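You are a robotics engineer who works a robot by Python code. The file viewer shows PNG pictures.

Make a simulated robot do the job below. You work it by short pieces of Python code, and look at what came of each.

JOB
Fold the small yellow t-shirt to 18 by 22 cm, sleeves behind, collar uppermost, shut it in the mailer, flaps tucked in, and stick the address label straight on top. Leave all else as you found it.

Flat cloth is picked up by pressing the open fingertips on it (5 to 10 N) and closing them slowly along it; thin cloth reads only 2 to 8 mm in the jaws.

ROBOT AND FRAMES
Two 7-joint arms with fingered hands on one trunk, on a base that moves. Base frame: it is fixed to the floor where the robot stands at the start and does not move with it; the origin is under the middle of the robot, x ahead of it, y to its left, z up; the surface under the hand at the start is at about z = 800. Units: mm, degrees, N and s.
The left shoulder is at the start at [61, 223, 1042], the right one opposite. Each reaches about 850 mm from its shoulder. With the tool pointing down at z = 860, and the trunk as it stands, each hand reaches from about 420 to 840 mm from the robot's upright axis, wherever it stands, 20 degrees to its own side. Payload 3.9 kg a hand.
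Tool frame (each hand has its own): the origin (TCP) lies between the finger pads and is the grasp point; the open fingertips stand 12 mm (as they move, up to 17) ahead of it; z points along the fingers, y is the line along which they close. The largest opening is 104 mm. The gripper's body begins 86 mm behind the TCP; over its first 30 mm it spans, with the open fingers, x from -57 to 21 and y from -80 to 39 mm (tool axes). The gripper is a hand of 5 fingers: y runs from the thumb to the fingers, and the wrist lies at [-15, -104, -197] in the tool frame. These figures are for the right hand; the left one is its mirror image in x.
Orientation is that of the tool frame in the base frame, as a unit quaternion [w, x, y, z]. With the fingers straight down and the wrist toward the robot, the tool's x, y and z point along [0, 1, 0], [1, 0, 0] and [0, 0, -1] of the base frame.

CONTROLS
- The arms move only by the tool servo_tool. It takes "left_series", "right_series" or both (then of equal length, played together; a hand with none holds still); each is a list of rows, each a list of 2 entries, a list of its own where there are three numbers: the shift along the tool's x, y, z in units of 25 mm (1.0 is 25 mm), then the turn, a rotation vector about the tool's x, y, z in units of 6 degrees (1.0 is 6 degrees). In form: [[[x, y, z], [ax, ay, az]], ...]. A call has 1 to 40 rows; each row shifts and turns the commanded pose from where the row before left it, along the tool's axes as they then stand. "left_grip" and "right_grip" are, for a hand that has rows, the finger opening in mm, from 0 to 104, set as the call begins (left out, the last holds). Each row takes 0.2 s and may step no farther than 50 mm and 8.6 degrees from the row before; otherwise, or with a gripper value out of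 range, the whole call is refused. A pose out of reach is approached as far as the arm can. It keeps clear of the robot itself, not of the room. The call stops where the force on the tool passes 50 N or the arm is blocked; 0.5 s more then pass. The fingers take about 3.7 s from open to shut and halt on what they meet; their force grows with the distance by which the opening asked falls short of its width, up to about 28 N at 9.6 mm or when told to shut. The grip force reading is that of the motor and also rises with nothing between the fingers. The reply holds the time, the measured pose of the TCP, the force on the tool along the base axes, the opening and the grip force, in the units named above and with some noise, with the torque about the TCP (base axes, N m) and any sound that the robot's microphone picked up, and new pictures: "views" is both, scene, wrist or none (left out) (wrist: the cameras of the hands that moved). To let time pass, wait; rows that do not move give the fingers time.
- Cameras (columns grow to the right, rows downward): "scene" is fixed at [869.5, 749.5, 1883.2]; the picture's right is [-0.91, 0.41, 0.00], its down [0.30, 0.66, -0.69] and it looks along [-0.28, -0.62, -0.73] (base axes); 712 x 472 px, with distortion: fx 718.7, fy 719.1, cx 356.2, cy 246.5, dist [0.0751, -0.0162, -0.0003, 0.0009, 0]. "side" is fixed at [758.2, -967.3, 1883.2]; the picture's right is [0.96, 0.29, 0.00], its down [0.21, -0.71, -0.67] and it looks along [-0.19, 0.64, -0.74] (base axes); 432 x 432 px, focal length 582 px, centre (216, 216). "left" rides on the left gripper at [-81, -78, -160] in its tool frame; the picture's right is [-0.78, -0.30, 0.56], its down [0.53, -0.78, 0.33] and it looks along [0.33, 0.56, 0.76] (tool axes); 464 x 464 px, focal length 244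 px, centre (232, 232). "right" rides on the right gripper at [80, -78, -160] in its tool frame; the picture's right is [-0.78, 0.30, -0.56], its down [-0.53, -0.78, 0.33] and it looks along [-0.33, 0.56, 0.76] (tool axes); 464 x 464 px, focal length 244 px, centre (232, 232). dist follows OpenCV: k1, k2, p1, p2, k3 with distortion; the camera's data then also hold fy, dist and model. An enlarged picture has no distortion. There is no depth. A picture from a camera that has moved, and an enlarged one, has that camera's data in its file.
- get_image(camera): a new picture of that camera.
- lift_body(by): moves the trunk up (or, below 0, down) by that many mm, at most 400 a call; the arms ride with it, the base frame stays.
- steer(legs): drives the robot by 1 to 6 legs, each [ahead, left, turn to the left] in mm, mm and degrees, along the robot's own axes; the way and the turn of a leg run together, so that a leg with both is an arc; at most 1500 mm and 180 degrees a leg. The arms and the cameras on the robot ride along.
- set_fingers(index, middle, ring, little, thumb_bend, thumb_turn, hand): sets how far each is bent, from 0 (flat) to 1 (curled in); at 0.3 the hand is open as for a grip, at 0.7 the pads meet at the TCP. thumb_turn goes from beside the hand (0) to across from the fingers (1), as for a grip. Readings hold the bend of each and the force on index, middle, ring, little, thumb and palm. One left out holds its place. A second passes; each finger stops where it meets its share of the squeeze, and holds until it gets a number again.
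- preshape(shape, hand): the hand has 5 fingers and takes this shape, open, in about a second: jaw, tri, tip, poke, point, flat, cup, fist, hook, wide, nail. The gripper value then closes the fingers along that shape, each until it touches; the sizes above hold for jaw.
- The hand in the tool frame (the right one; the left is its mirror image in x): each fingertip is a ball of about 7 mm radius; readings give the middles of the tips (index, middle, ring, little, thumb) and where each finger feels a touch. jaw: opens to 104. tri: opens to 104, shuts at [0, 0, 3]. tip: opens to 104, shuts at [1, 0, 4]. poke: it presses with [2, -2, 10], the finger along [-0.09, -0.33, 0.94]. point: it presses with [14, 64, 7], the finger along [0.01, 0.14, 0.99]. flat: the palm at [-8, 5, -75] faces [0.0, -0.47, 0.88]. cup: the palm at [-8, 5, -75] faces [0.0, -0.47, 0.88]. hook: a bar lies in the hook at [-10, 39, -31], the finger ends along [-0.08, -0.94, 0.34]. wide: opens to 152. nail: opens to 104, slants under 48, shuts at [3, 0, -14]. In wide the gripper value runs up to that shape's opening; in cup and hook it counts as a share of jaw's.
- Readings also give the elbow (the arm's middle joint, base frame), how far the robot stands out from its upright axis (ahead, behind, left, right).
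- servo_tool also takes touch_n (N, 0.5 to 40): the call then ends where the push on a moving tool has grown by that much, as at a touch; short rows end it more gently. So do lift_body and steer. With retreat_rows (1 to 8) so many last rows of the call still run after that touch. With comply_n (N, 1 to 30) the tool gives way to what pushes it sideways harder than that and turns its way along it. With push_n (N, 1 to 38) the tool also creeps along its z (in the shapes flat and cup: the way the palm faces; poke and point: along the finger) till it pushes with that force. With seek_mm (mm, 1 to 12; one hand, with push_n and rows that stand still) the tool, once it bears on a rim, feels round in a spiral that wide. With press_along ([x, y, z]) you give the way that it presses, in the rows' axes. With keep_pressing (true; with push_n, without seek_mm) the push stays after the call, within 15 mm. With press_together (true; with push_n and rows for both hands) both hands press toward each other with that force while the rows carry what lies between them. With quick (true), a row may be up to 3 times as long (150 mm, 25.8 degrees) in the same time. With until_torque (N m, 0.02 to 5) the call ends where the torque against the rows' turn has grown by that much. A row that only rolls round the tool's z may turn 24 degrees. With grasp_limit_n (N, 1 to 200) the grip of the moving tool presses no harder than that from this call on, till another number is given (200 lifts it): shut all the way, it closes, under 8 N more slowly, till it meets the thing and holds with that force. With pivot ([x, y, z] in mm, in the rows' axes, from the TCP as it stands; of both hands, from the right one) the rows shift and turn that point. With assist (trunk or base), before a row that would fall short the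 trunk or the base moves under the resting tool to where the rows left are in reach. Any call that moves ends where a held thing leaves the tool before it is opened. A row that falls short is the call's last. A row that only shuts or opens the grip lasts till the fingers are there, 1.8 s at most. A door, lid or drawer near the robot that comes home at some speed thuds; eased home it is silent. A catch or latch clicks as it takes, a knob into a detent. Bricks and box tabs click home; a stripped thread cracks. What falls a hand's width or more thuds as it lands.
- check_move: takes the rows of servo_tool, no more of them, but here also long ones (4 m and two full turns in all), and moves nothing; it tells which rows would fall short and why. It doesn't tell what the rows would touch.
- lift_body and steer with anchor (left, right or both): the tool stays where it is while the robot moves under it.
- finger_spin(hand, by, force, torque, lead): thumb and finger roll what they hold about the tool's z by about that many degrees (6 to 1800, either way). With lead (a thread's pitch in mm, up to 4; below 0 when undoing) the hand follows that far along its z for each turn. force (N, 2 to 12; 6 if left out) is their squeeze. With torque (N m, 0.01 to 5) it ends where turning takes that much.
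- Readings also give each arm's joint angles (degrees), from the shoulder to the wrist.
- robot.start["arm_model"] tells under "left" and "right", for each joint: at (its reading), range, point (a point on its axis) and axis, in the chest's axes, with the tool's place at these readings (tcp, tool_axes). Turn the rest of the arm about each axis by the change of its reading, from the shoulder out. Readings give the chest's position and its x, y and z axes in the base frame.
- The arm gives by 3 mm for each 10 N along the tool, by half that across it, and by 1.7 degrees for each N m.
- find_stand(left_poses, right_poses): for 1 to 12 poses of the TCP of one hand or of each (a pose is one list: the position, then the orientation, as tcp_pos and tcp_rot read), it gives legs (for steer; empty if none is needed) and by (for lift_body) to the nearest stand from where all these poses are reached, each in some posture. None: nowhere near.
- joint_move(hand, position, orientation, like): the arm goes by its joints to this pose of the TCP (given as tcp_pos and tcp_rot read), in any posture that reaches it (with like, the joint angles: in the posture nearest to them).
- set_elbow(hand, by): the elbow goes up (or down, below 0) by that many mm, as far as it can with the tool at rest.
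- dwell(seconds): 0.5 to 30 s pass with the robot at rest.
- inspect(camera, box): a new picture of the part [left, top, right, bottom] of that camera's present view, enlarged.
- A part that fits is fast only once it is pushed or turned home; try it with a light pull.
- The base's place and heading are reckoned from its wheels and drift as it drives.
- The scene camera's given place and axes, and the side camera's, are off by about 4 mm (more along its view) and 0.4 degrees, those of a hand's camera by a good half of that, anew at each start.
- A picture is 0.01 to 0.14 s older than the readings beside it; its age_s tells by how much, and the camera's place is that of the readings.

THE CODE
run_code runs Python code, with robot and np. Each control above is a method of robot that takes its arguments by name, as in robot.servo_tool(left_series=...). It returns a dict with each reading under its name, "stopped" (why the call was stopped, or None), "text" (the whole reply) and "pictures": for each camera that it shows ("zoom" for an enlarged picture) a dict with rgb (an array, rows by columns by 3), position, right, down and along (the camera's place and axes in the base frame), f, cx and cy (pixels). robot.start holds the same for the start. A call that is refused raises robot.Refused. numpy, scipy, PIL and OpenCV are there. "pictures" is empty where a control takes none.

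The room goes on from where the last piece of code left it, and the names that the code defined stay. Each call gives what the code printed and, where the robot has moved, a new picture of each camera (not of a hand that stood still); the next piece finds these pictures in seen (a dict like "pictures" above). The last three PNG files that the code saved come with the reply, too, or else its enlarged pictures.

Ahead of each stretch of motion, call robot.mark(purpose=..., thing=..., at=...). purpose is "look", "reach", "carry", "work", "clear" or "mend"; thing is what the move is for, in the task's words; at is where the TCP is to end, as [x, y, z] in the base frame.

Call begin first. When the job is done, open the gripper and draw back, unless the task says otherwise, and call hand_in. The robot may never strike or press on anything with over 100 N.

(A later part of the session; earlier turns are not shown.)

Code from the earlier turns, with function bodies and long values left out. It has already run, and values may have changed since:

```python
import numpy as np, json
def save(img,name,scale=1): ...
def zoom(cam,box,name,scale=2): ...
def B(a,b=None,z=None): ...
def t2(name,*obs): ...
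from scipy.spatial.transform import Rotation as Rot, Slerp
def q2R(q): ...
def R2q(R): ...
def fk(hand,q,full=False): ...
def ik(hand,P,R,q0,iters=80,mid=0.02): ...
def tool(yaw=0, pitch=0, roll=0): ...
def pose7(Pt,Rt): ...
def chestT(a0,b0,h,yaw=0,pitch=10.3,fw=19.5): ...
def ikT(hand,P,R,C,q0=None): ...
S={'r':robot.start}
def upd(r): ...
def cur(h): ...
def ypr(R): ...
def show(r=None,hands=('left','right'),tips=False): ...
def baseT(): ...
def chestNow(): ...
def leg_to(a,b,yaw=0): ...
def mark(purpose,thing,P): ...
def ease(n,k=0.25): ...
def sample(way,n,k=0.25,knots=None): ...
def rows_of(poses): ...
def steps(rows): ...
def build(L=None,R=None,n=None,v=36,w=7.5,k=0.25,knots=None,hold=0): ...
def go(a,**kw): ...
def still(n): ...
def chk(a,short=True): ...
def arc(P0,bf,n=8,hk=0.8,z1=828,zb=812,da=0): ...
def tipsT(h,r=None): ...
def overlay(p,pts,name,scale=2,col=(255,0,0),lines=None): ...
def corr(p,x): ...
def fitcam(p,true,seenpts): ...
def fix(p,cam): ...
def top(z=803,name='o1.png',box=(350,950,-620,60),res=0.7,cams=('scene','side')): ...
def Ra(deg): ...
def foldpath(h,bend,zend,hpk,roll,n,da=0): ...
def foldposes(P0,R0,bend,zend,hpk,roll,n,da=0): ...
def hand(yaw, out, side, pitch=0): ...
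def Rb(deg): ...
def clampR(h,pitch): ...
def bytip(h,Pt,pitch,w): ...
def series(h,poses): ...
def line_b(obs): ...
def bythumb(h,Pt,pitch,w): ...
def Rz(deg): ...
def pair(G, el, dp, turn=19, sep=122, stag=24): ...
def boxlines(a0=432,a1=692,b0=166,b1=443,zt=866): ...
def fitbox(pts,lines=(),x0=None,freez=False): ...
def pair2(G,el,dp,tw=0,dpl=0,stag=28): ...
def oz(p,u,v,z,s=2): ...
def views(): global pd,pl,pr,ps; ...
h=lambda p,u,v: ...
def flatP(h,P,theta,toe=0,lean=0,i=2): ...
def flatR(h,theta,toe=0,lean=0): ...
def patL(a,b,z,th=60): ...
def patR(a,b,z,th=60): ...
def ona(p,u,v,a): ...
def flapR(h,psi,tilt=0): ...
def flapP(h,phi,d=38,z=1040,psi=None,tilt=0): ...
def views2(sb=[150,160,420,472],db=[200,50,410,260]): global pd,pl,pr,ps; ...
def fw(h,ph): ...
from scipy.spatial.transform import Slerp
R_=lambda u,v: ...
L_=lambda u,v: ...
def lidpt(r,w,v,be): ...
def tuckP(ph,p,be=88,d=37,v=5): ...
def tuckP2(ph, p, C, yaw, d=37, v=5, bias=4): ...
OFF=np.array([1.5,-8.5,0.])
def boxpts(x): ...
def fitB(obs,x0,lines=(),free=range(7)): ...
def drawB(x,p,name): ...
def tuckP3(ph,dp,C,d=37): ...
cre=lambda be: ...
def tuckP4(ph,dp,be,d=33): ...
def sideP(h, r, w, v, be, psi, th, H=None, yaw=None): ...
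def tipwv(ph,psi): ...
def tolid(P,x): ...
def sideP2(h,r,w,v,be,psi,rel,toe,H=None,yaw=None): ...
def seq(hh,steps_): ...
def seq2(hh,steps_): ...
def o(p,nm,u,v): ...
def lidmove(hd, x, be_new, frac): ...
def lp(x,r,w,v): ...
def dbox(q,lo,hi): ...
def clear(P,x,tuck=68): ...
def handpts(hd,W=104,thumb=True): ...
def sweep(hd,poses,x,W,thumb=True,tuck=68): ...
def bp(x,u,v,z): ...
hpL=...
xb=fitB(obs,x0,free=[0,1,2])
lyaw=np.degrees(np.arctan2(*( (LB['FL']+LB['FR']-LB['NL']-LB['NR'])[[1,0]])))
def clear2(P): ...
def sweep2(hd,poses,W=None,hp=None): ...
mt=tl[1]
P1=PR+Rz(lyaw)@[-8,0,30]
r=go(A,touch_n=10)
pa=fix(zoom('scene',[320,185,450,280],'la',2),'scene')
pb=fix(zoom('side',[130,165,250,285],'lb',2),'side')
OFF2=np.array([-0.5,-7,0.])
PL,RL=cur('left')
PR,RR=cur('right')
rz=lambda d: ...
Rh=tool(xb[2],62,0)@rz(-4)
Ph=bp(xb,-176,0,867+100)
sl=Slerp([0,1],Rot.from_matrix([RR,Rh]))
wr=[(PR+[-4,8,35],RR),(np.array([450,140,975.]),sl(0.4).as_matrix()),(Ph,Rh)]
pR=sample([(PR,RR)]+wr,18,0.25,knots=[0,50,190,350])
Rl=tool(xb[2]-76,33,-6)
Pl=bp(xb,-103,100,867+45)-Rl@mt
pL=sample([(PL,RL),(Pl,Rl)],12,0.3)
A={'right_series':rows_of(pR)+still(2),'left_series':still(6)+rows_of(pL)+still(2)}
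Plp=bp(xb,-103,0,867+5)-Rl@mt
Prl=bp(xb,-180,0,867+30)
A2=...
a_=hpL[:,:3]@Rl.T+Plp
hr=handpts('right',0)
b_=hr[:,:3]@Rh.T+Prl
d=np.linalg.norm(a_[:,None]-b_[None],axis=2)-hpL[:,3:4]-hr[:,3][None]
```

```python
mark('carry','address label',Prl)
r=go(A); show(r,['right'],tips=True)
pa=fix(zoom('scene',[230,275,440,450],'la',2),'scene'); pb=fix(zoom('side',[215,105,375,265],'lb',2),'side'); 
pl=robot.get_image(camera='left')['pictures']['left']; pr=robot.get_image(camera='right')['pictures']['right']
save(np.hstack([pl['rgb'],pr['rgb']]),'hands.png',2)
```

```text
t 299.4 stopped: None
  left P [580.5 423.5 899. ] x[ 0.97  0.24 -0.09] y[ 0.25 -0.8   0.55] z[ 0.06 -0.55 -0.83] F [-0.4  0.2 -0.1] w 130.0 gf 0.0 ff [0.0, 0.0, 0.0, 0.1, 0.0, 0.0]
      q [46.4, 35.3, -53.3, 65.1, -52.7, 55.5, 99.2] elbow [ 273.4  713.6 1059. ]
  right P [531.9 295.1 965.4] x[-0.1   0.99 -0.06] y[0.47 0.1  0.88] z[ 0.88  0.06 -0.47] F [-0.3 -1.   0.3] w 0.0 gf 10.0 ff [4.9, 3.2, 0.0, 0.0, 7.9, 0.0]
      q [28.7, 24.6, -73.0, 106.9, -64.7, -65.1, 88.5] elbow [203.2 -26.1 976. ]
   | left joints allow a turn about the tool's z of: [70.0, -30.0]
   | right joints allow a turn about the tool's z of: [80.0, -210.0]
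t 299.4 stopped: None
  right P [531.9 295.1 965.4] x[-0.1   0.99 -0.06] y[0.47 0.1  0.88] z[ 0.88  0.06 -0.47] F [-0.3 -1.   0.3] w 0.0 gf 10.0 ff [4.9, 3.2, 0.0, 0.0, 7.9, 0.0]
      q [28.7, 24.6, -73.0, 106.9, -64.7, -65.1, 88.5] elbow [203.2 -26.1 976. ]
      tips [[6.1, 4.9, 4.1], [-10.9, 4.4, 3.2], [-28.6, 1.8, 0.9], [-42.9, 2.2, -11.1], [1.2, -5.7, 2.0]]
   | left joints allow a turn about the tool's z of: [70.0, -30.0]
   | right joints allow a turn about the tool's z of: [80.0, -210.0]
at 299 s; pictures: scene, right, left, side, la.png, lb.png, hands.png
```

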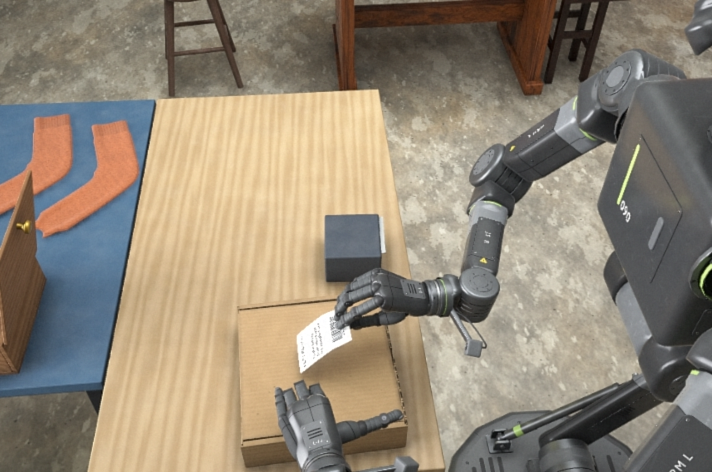

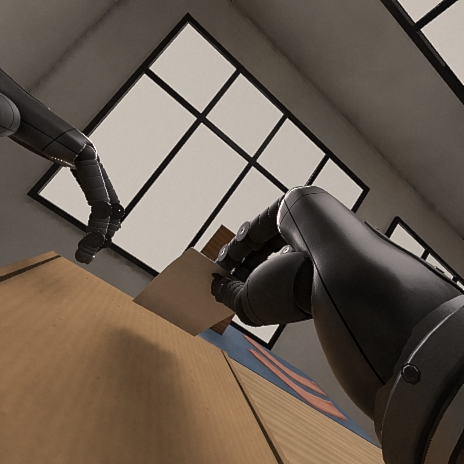

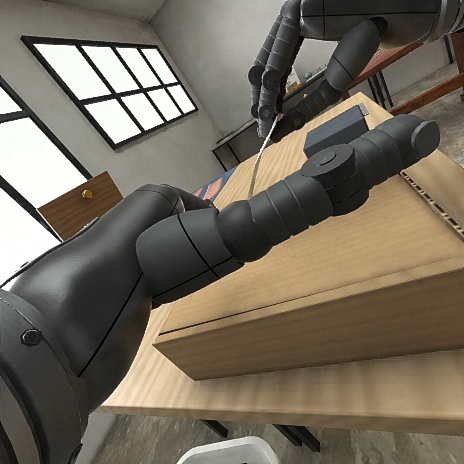

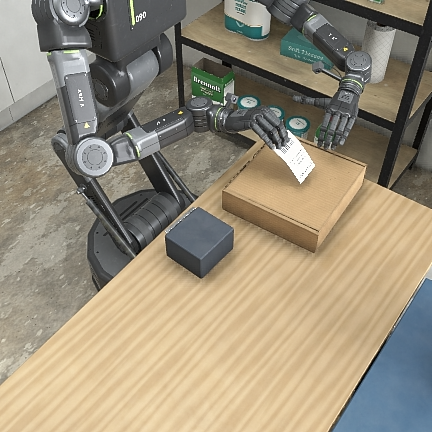

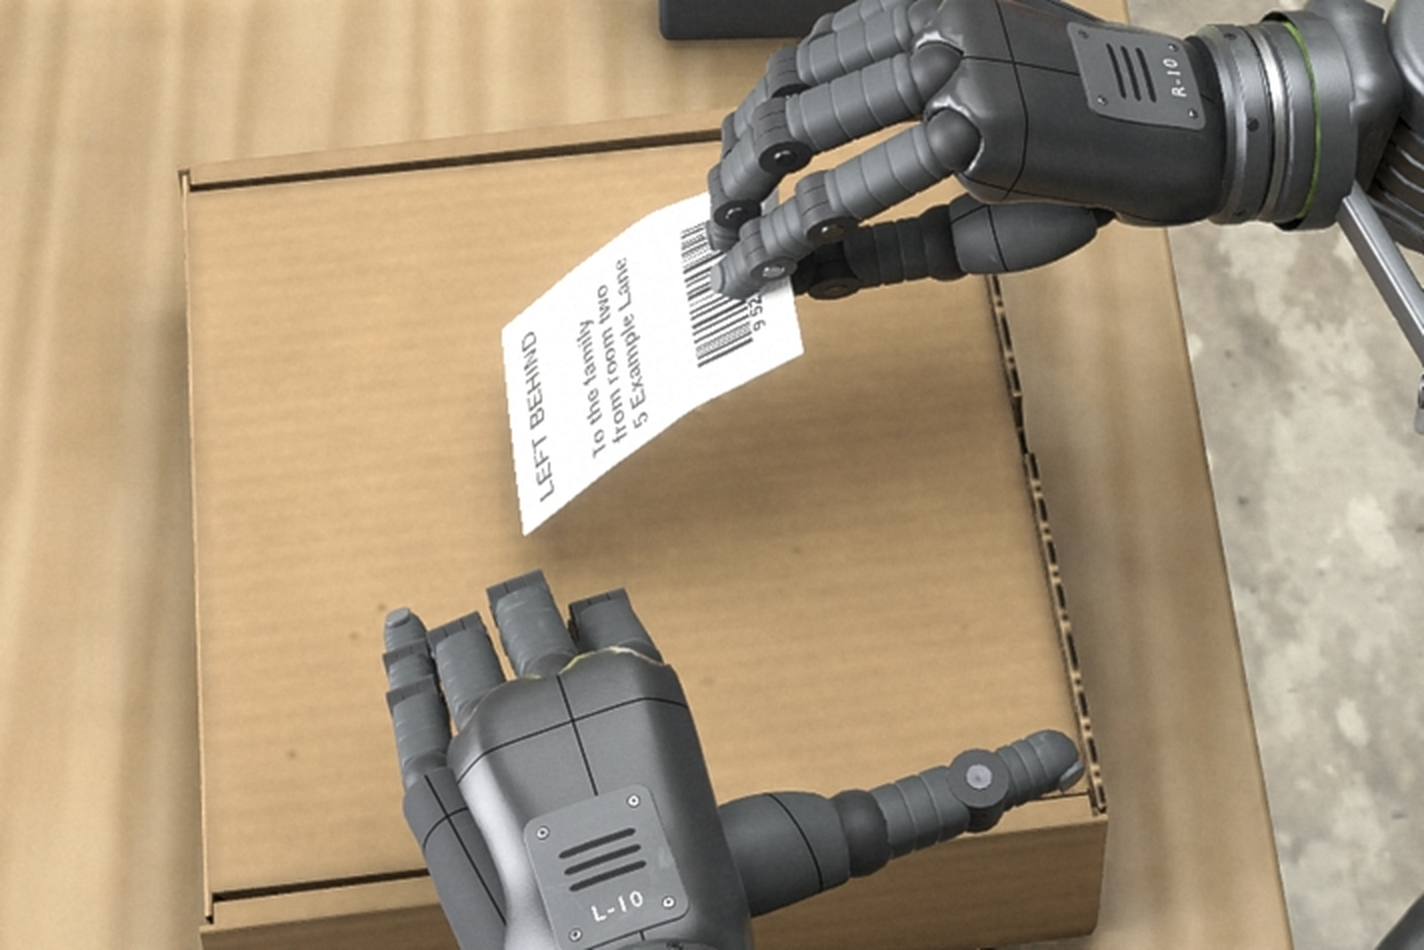

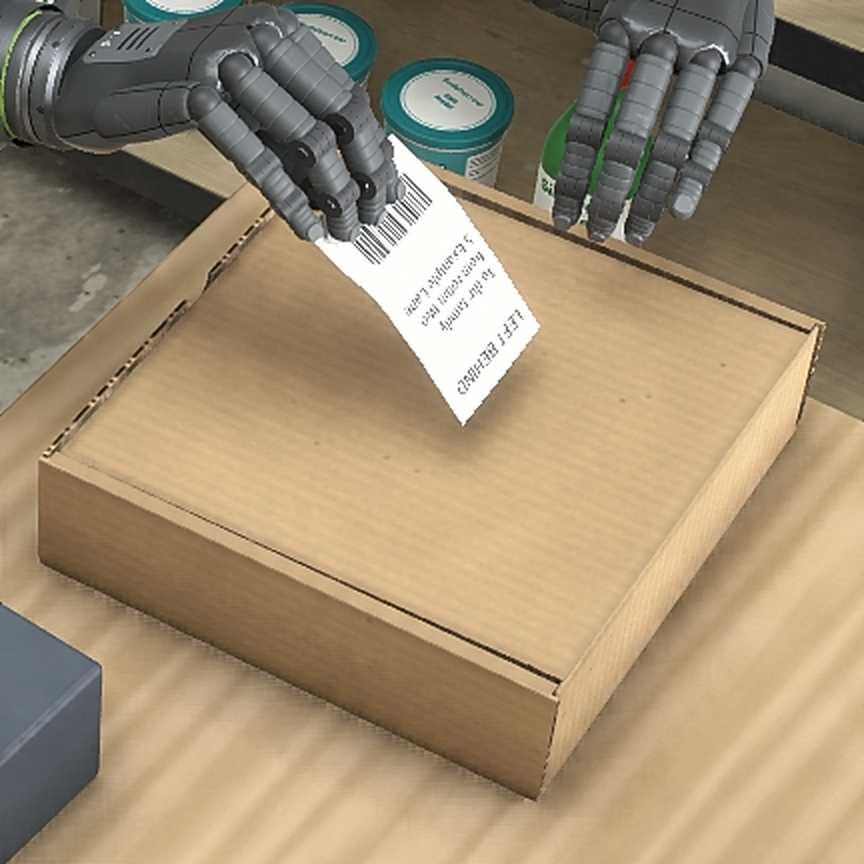

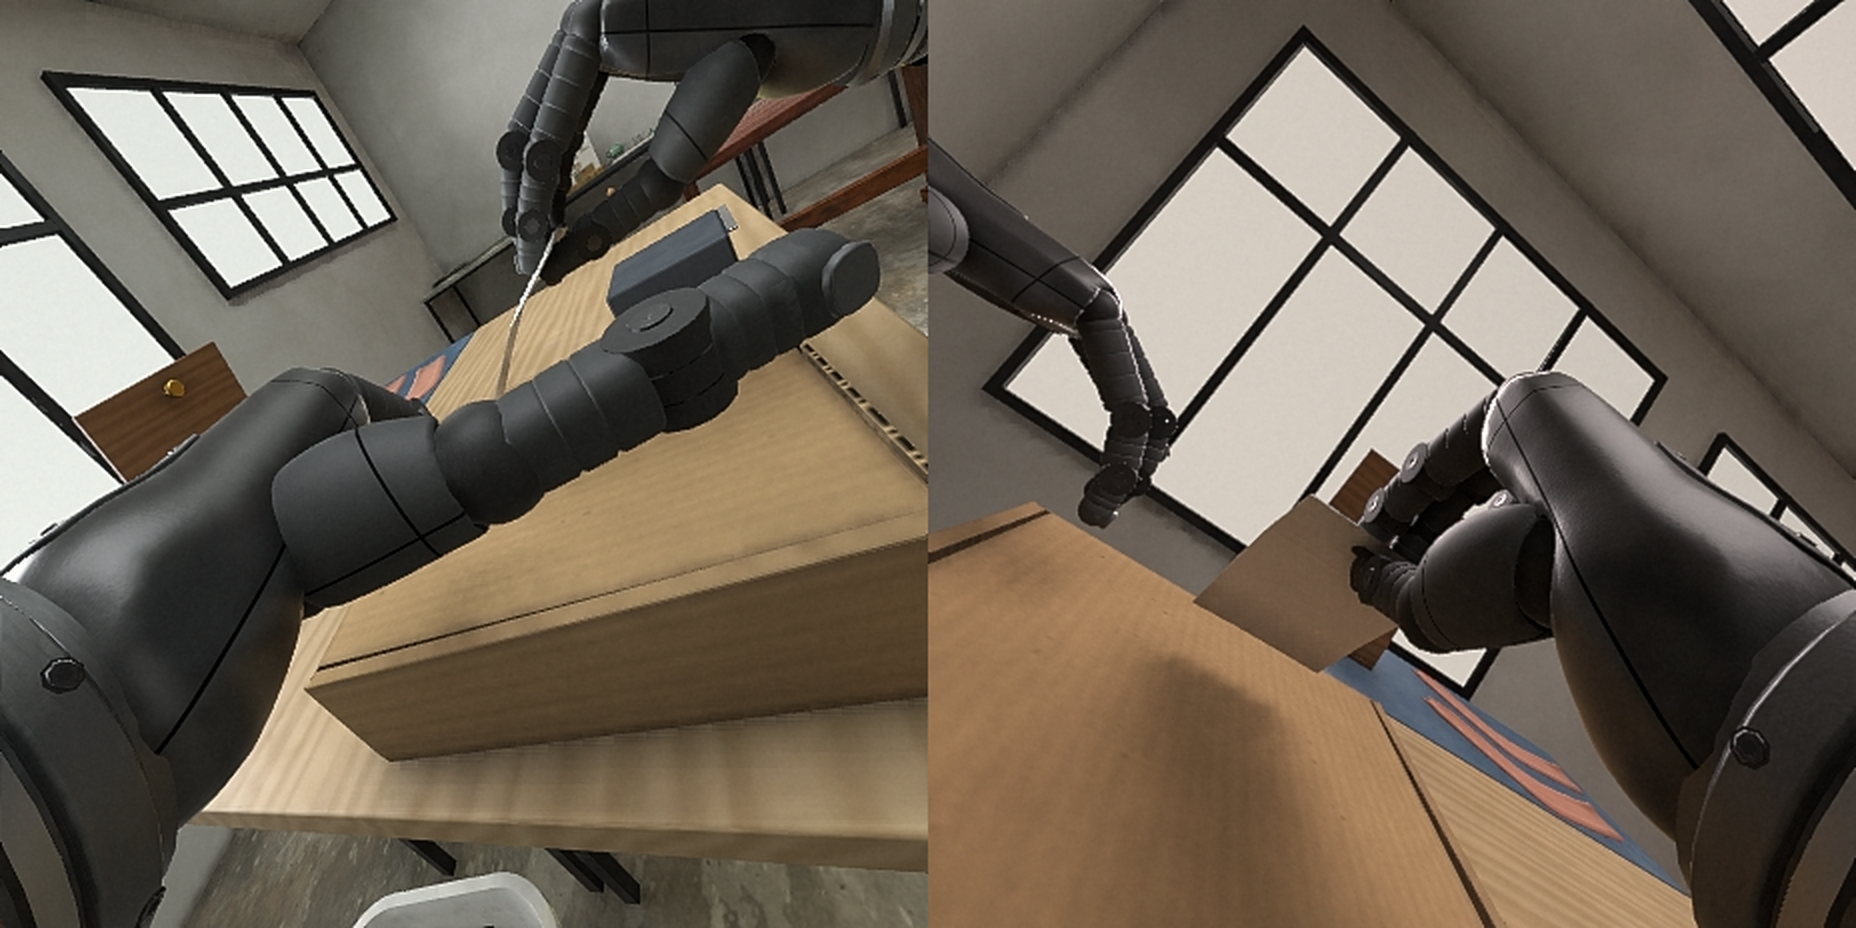

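```python
C={}
for nm,a_,b_ in [('BRr',(179,171),(556,696)),('BLr',(201,929),(826,325)),('FL',(524,535),(541,326)),('FR',(502,329),(463,423))]:
    C[nm]=t2(nm,h(pa,*a_),h(pb,*b_))
C['FLr']=oz(pa,1106,817,868); C['FRr']=oz(pb,38,460,868); print(C['FLr'],C['FRr'])
ang=lambda d:np.degrees(np.arctan2(d[1],d[0]))
print('back edge',ang(C['BLr']-C['BRr'])-90,'left',ang(C['BLr']-C['FLr']),'right',ang(C['BRr']-C['FRr']),'label far edge',ang(C['FL']-C['FR'])-90)
Hf=(C['BLr']+C['BRr'])/2; yb=np.mean([ang(C['BLr']-C['BRr'])-90,ang(C['BLr']-C['FLr']),ang(C['BRr']-C['FRr'])]); print(Hf,yb)
for nm in ('FL','FR'): print(nm,((C[nm]-Hf)@Rz(yb)).round(1))
# near-left corner: scene ray + right hand camera
prh=dict(pr); prh['position']=np.array(pr['position'])-(B(OFF)-B([0,0,0]))
X=t2('NL',h(pa,803,352),h(prh,1313-928,493)); print(((X-Hf)@Rz(yb)).round(1))
X=t2('FL',h(pa,524,535),h(prh,1194-928,602)); X=t2('FR',h(pa,502,329),h(prh,1318-928,671))
PR,RR=cur('right'); print(((PR-OFF-Hf)@Rz(yb)).round(1))
```

```text
BRr T [715.3 176.1 869.3] err [0.1, 0.1]
BLr T [700.5 451.7 868.4] err [1.3, 1.3]
FL T [604.9 344.7 894.8] err [1.0, 1.0]
FR T [609.6 268.7 895.3] err [0.7, 0.7]
[439.7 436.  868. ] [456.3 159.  868. ]
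back edge 3.0701990790448406 left 3.4433602273305843 right 3.775383132598909 label far edge 3.5022958892054845
[707.9 313.9 868.9] 3.4296474796581116
FL [-100.9   36.9   25.9]
FR [-100.8  -39.2   26.5]
NL T [520.  340.9 969.3] err [2.1, 2.1]
[-185.9   38.2  100.4]
FL T [603.8 345.1 892.8] err [1.7, 1.7]
FR T [609.2 269.3 893.8] err [1.6, 1.6]
[-177.8    0.4   96.5]
at 299 s; pictures: none, as the robot has not moved
```

```python
PL,RL=cur('left'); PR,RR=cur('right'); Q=Rz(yb)
def pit(d): return Rot.from_rotvec(-np.radians(d)*(Q@[0,1,0])).as_matrix()@RR
print(pit(4)[:,2],RR[:,2])
wr=[(PR+Q@[21,1,-16],RR),(PR+Q@[25,1,-26],RR),(PR+Q@[13,1,-42],pit(1)),(PR+Q@[6,1,-56],pit(2)),(PR+Q@[2,1,-66],pit(3))]
pR=sample([(PR,RR)]+wr,14,0.2)
Pl2=bp(xb,-101,25,867+32)-Rl@mt
pL=sample([(PL,RL),(Pl2,Rl)],7,0.3)
A={'right_series':rows_of(pR),'left_series':still(7)+rows_of(pL)}; chk(A)
hr=handpts('right',0); print((clear2(hr[:,:3]@pR[-1][1].T+pR[-1][0])[:,0]-hr[:,3]).round(0))
mark('carry','address label',pR[-1][0])
r=go(A)
pa=fix(zoom('scene',[230,275,440,450],'la',2),'scene'); pb=fix(zoom('side',[215,105,375,265],'lb',2),'side'); 
pl=robot.get_image(camera='left')['pictures']['left']; pr=robot.get_image(camera='right')['pictures']['right']
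save(np.hstack([pl['rgb'],pr['rgb']]),'hands.png',2)
```

```text
[ 0.9  0.1 -0.4] [ 0.9  0.1 -0.5]
{'right_series': (14, array([7.8, 0.5])), 'left_series': (14, array([14.7,  0.1]))} every row is in reach
[29. 30. 33. 40. 69. 75. 79. 82. 59. 62. 94. 71. 16.  8.  6.]
t 302.7 stopped: None
  left P [588.3 347.6 886.5] x[ 0.96  0.25 -0.09] y[ 0.26 -0.8   0.54] z[ 0.06 -0.55 -0.83] F [-0.5  0.1 -0.4] w 129.7 gf 0.1 ff [0.0, 0.1, 0.0, 0.1, 0.1, 0.1]
      q [48.2, 27.1, -57.4, 63.1, -56.4, 48.4, 102.2] elbow [ 293.9  672.  1049. ]
  right P [533.5 295.5 899.3] x[-0.1   0.99 -0.07] y[0.42 0.1  0.9 ] z[ 0.9   0.06 -0.43] F [ 0.1 -0.5  0.2] w 0.0 gf 10.1 ff [4.7, 3.0, 0.0, 0.1, 7.8, 0.1]
      q [26.2, 21.9, -76.4, 92.8, -77.3, -65.3, 103.6] elbow [193.6 -11.5 964. ]
   | left joints allow a turn about the tool's z of: [50.0, -30.0]
   | right joints allow a turn about the tool's z of: [90.0, -300.0]
at 303 s; pictures: scene, right, left, side, la.png, lb.png, hands.png
```

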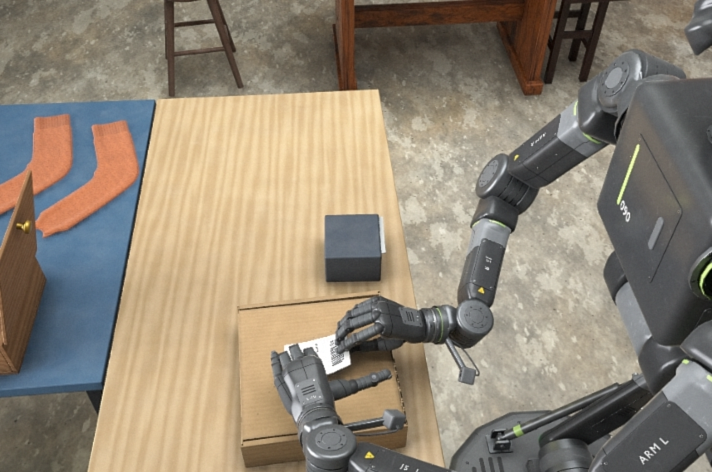

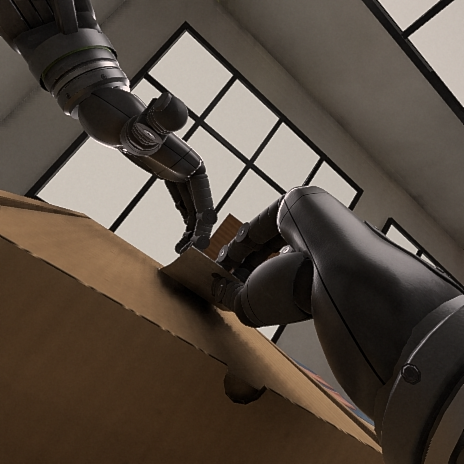

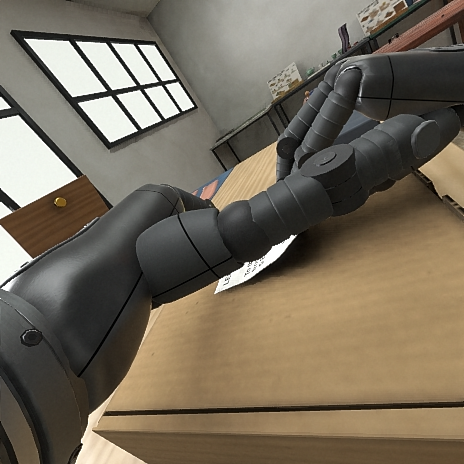

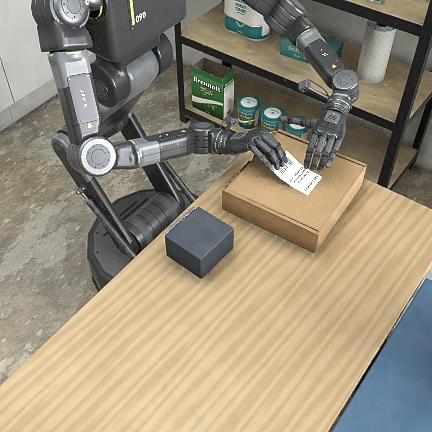

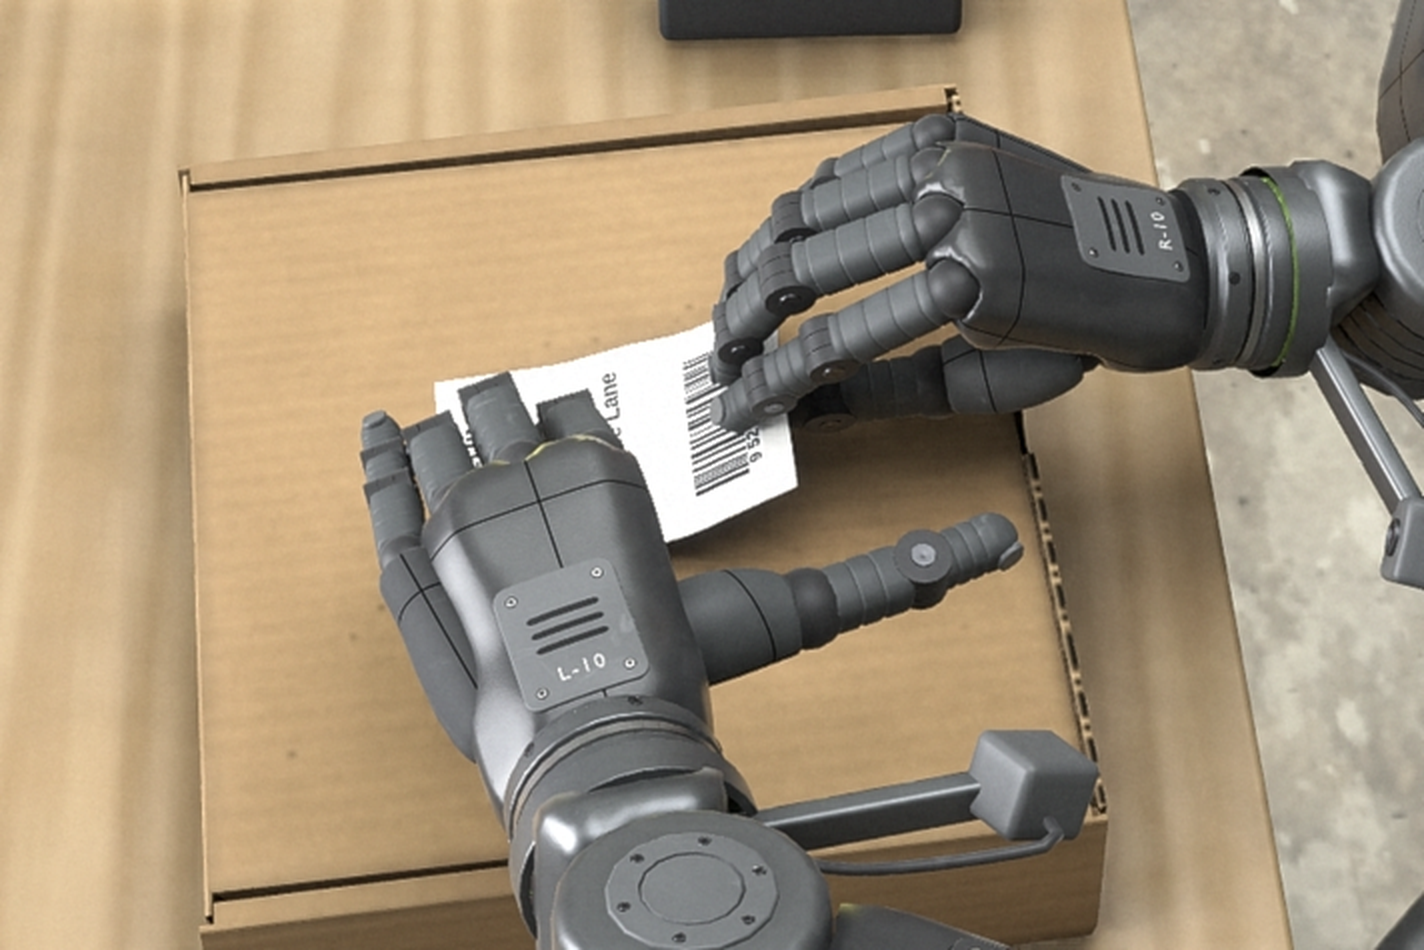

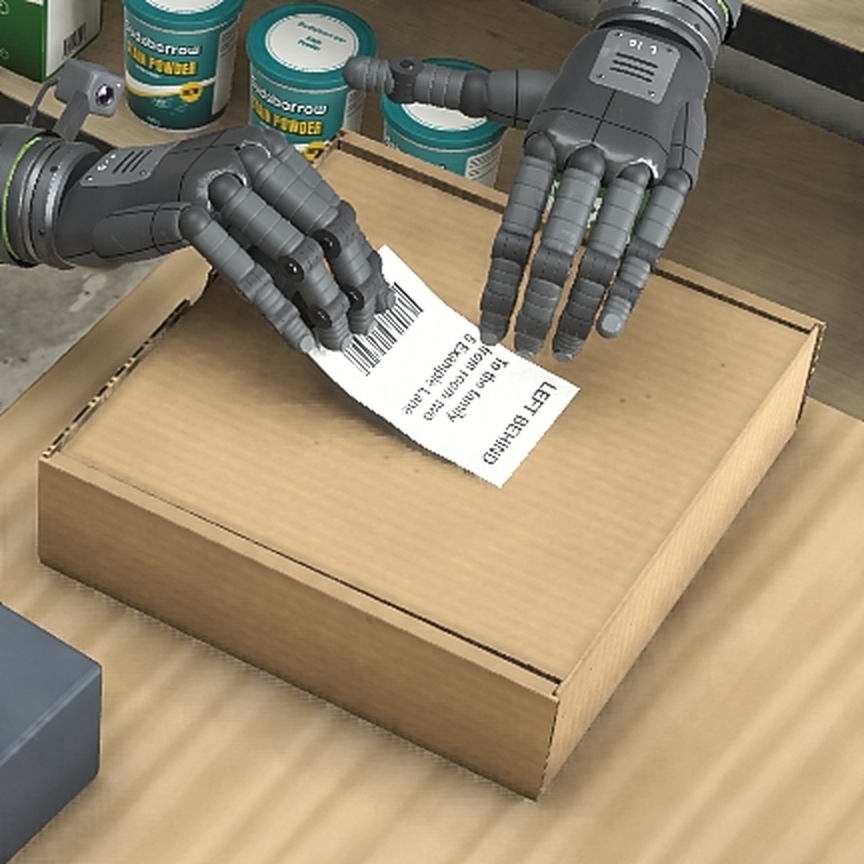

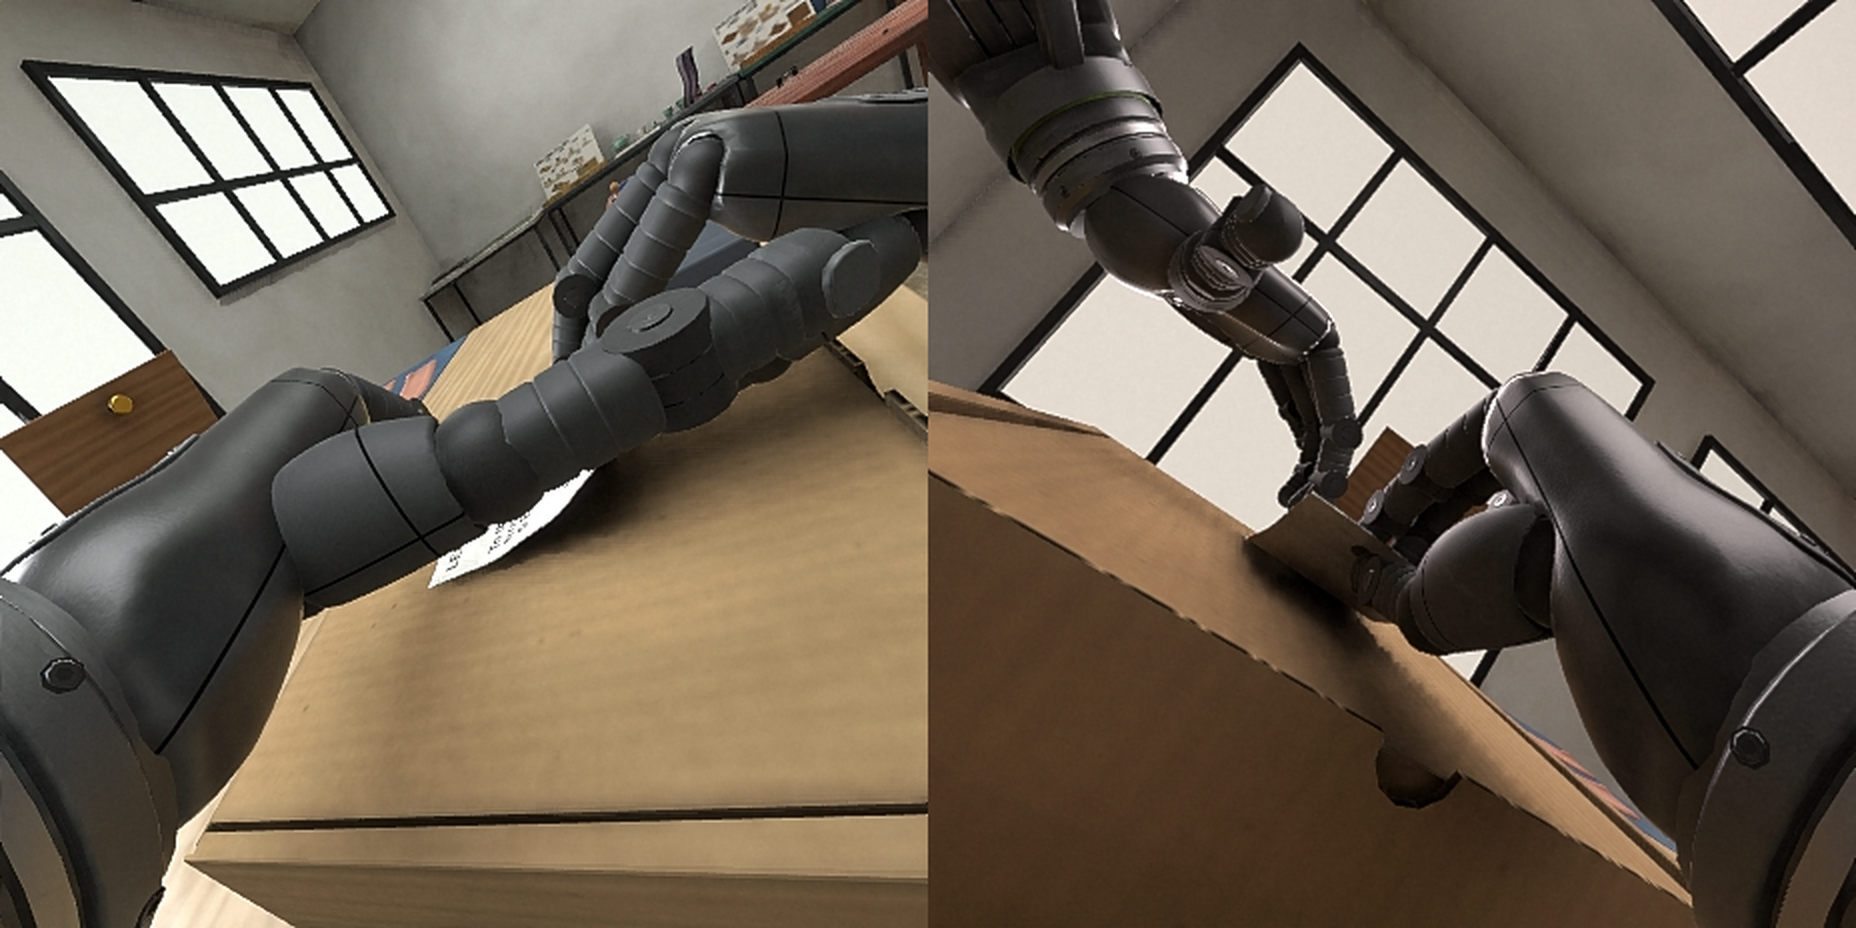

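```python
FRp=t2('FR',h(pa,434,383),h(pb,501,487)); FLp=oz(pb,580,390,FRp[2]); NLp=t2('NL',h(pa,798,486),h(pb,385,246))
for X in (FRp,FLp,NLp): print(((X-Hf)@Rz(yb)).round(1))
print('far edge',ang(FLp-FRp)-90-yb,'left edge',ang(FLp-NLp)-yb)
```

```text
FR T [632.8 268.4 868.9] err [0.8, 0.8]
NL T [522.8 339.8 903.6] err [1.1, 1.1]
[-77.7 -40.9   0.1]
[-75.1  34.8   0. ]
[-183.2   37.    34.8]
far edge -2.0191070093962047 left edge -1.1600966936988795
at 303 s; pictures: none, as the robot has not moved
```

```python
PL,RL=cur('left'); PR,RR=cur('right')
Pl3=bp(xb,-97,0,867+15)-RL@mt; Pl4=bp(xb,-97,-1,867+1)-RL@mt
pL=sample([(PL,RL),(Pl3,RL)],5,0.2)+sample([(Pl3,RL),(Pl4,RL)],6,0)[1:]
pR=sample([(PR,RR),(PR+Q@[0,-0.5,-1],Rz(1.4)@RR)],4,0.2)
A={'left_series':rows_of(pL),'right_series':rows_of(pR)+still(7)}; chk(A)
mark('work','address label',Pl4)
r=go(A,touch_n=8)
print(((tipsT('left')-[xb[0],xb[1],867])@Rz(xb[2])).round(1))
pa=fix(zoom('scene',[230,275,440,450],'la',2),'scene'); pb=fix(zoom('side',[215,105,375,265],'lb',2),'side'); 
pl=robot.get_image(camera='left')['pictures']['left']; pr=robot.get_image(camera='right')['pictures']['right']
save(np.hstack([pl['rgb'],pr['rgb']]),'hands.png',2)
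```

```text
{'left_series': (11, array([7.2, 0. ])), 'right_series': (11, array([0.3, 0.4]))} every row is in reach
t 305.8 stopped: stopped in row 11 (left hand): the force on the tool changed by as much as was asked; the commanded pose now lies on the row's line, as far along as the tool got
  left P [592.9 321.9 865.4] x[ 0.97  0.25 -0.09] y[ 0.25 -0.8   0.55] z[ 0.07 -0.55 -0.83] F [-0.6 -1.1  2.6] w 130.0 gf 1.6 ff [0.1, 2.8, 0.0, 0.0, 0.0, 0.0]
      q [47.8, 22.0, -57.3, 57.0, -56.1, 48.0, 98.1] elbow [ 300.   643.4 1040. ]
  right P [533.3 295.3 898.5] x[-0.12  0.99 -0.07] y[0.42 0.11 0.9 ] z[ 0.9   0.08 -0.43] F [ 0.9 -0.2  0.1] w 0.0 gf 10.1 ff [4.5, 3.2, 0.1, 0.0, 7.5, 0.1]
      q [26.5, 22.6, -76.7, 92.8, -77.7, -64.2, 104.6] elbow [194.  -15.6 966. ]
   | left joints allow a turn about the tool's z of: [40.0, -30.0]
   | right joints allow a turn about the tool's z of: [90.0, -300.0]
   | stopped in row 11 (left hand): the force on the tool changed by as much as was asked; the commanded pose now lies on the row's line, as far along as the tool got
[[-112.7   -4.    12.2]
 [ -95.9   -0.7    8.9]
 [ -80.2    3.7   12.8]
 [ -60.5   -2.8   40.3]
 [-227.8   70.5   59. ]]
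at 306 s; pictures: scene, left, side, la.png, lb.png, hands.png
```

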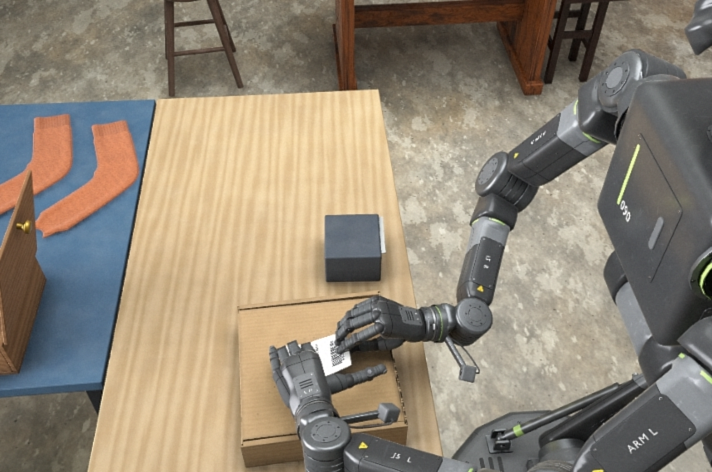

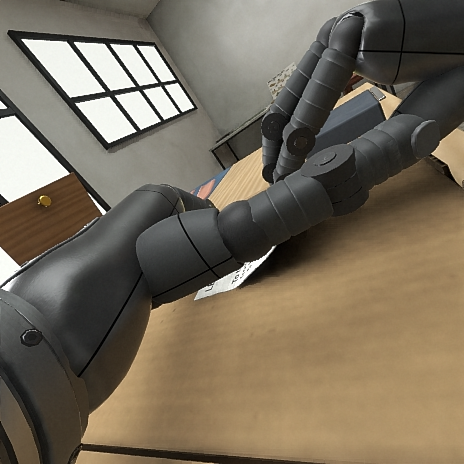

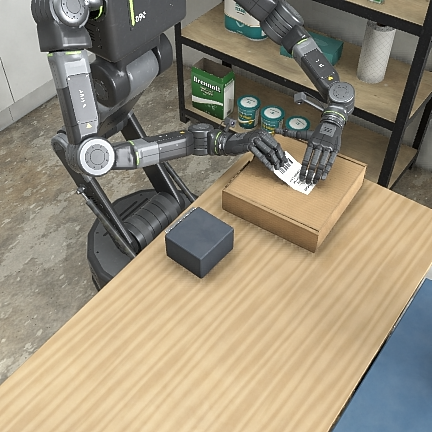

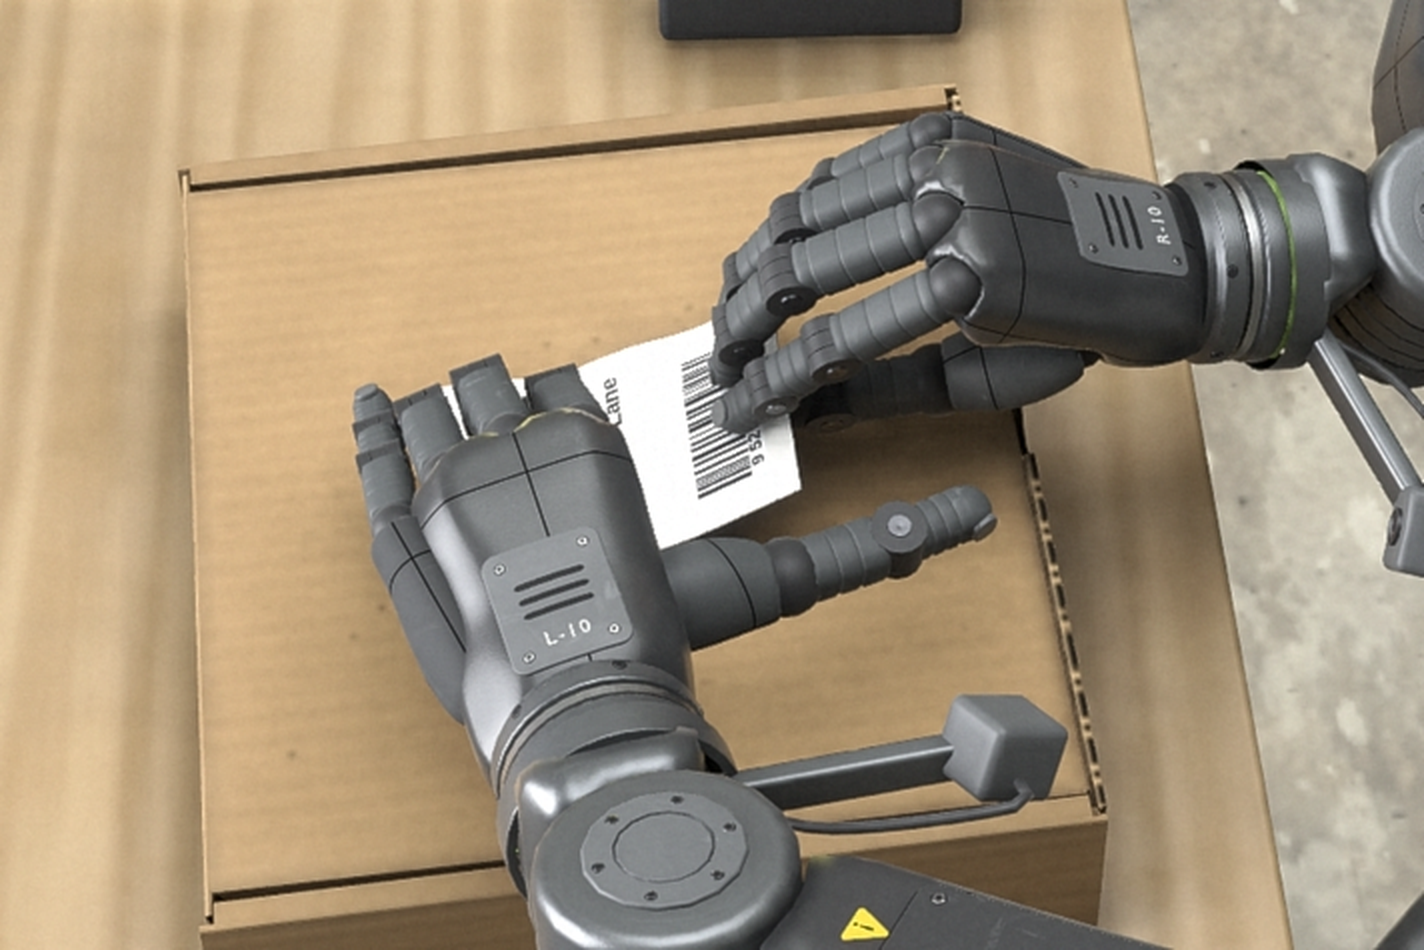

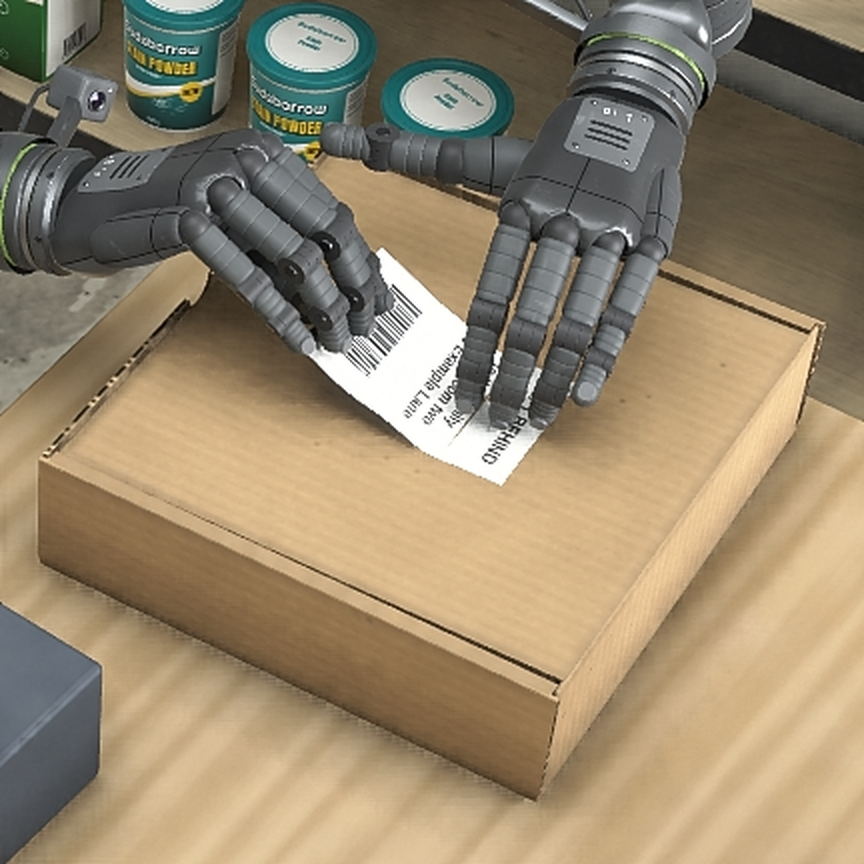

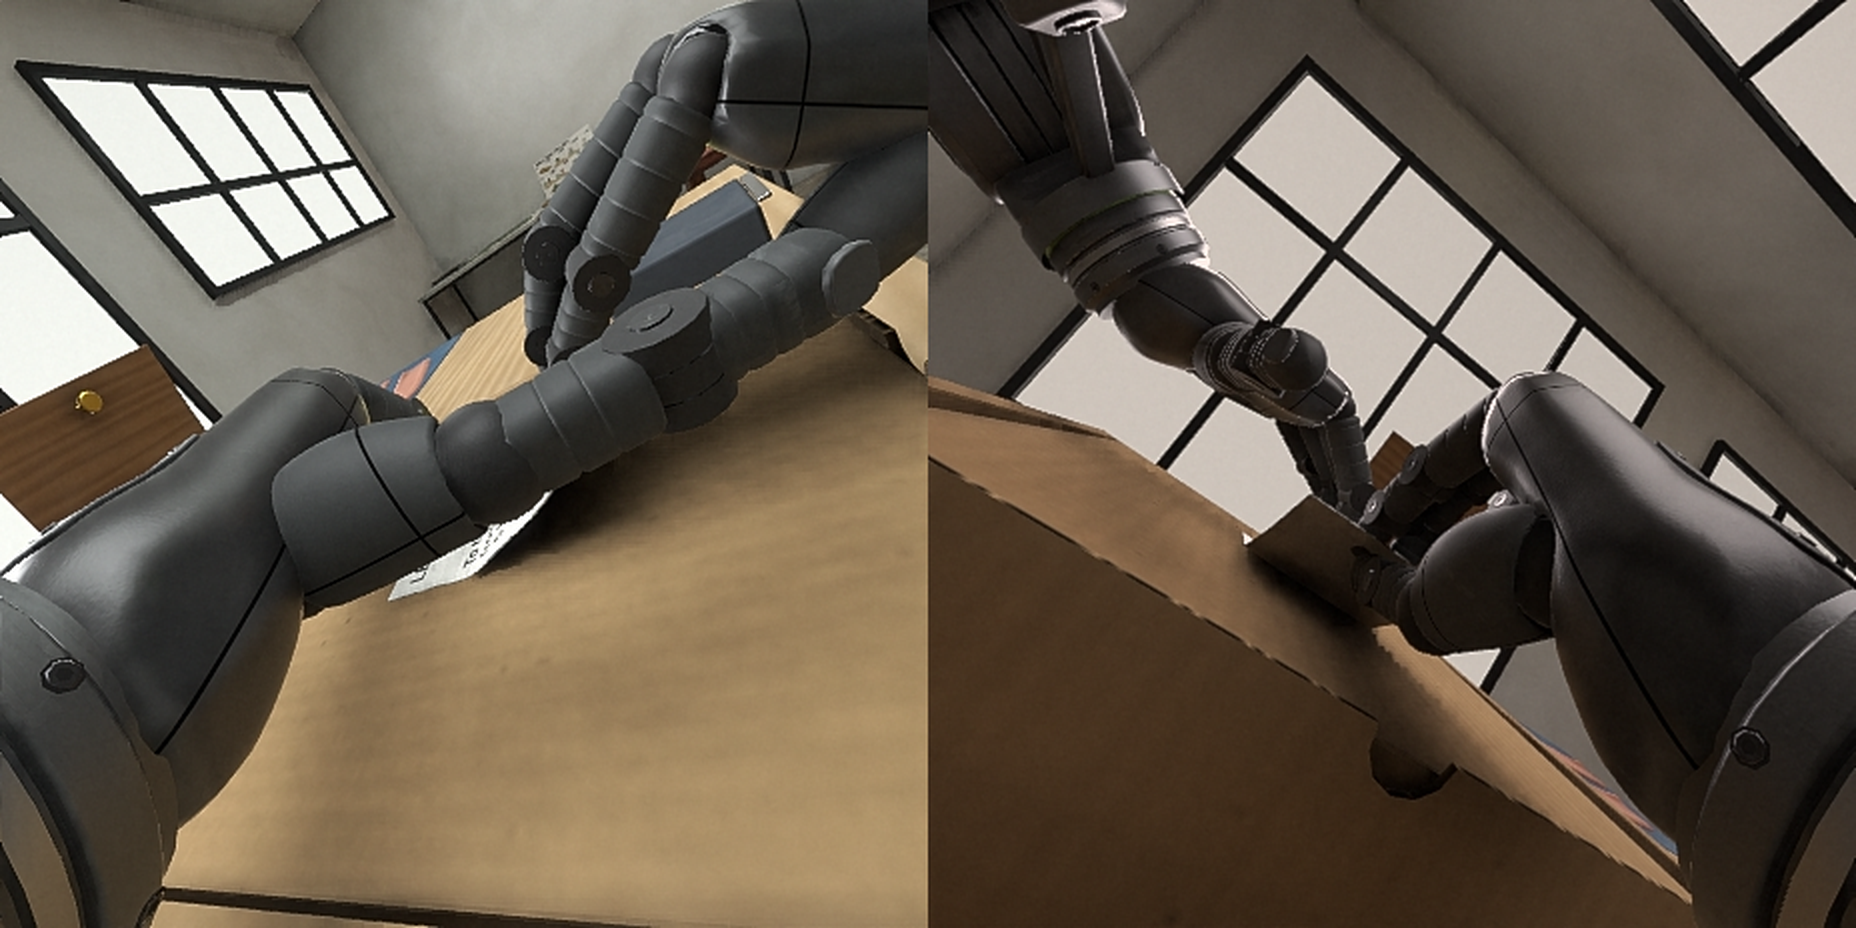

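```python
PL,RL=cur('left'); PR,RR=cur('right')
pL=sample([(PL,RL),(PL+[0,0,-3.0],RL)],3,0)
P1=PR+Q@[-24,0,11]; P2=PR+Q@[-70,-25,42]
pR=sample([(PR,RR),(P1,RR),(P2,RR)],9,0.3)
A={'left_series':rows_of(pL)+still(10),'right_series':still(4)+rows_of(pR)}; chk(A)
mark('clear','address label',P2)
r=go(A,right_grip=16)
print(((tipsT('left')-[xb[0],xb[1],867])@Rz(xb[2])).round(1))
pa=fix(zoom('scene',[230,275,440,450],'la',2),'scene'); pb=fix(zoom('side',[215,105,375,265],'lb',2),'side'); 
pl=robot.get_image(camera='left')['pictures']['left']; pr=robot.get_image(camera='right')['pictures']['right']
save(np.hstack([pl['rgb'],pr['rgb']]),'hands.png',2)
```

```text
{'left_series': (13, array([1., 0.])), 'right_series': (13, array([13.2,  0. ]))} every row is in reach
t 309.7 stopped: None
  left P [592.3 321.  864.3] x[ 0.97  0.24 -0.08] y[ 0.25 -0.79  0.55] z[ 0.07 -0.56 -0.83] F [-1.2 -1.9  5.7] w 130.0 gf 3.2 ff [0.1, 5.6, 0.1, 0.1, 0.0, 0.0]
      q [47.7, 21.7, -57.1, 56.5, -55.9, 48.3, 97.4] elbow [ 300.4  642.5 1039. ]
  right P [465.  266.6 939.7] x[-0.12  0.99 -0.07] y[0.42 0.11 0.9 ] z[ 0.9   0.08 -0.43] F [ 0.3 -0.4  0.3] w 16.8 gf 0.0 ff [0.0, 0.0, 0.0, 0.1, 0.4, 0.0]
      q [21.1, 31.8, -77.6, 111.9, -77.3, -68.8, 95.6] elbow [158.9 -62.4 973. ]
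   | left joints allow a turn about the tool's z of: [40.0, -30.0]
   | right joints allow a turn about the tool's z of: [110.0, -210.0]
[[-113.5   -4.8   11.2]
 [ -97.2   -1.3    9.4]
 [ -80.9    3.3   11.5]
 [ -61.4   -3.7   39.5]
 [-228.5   70.2   57.3]]
at 310 s; pictures: scene, right, side, la.png, lb.png, hands.png
```

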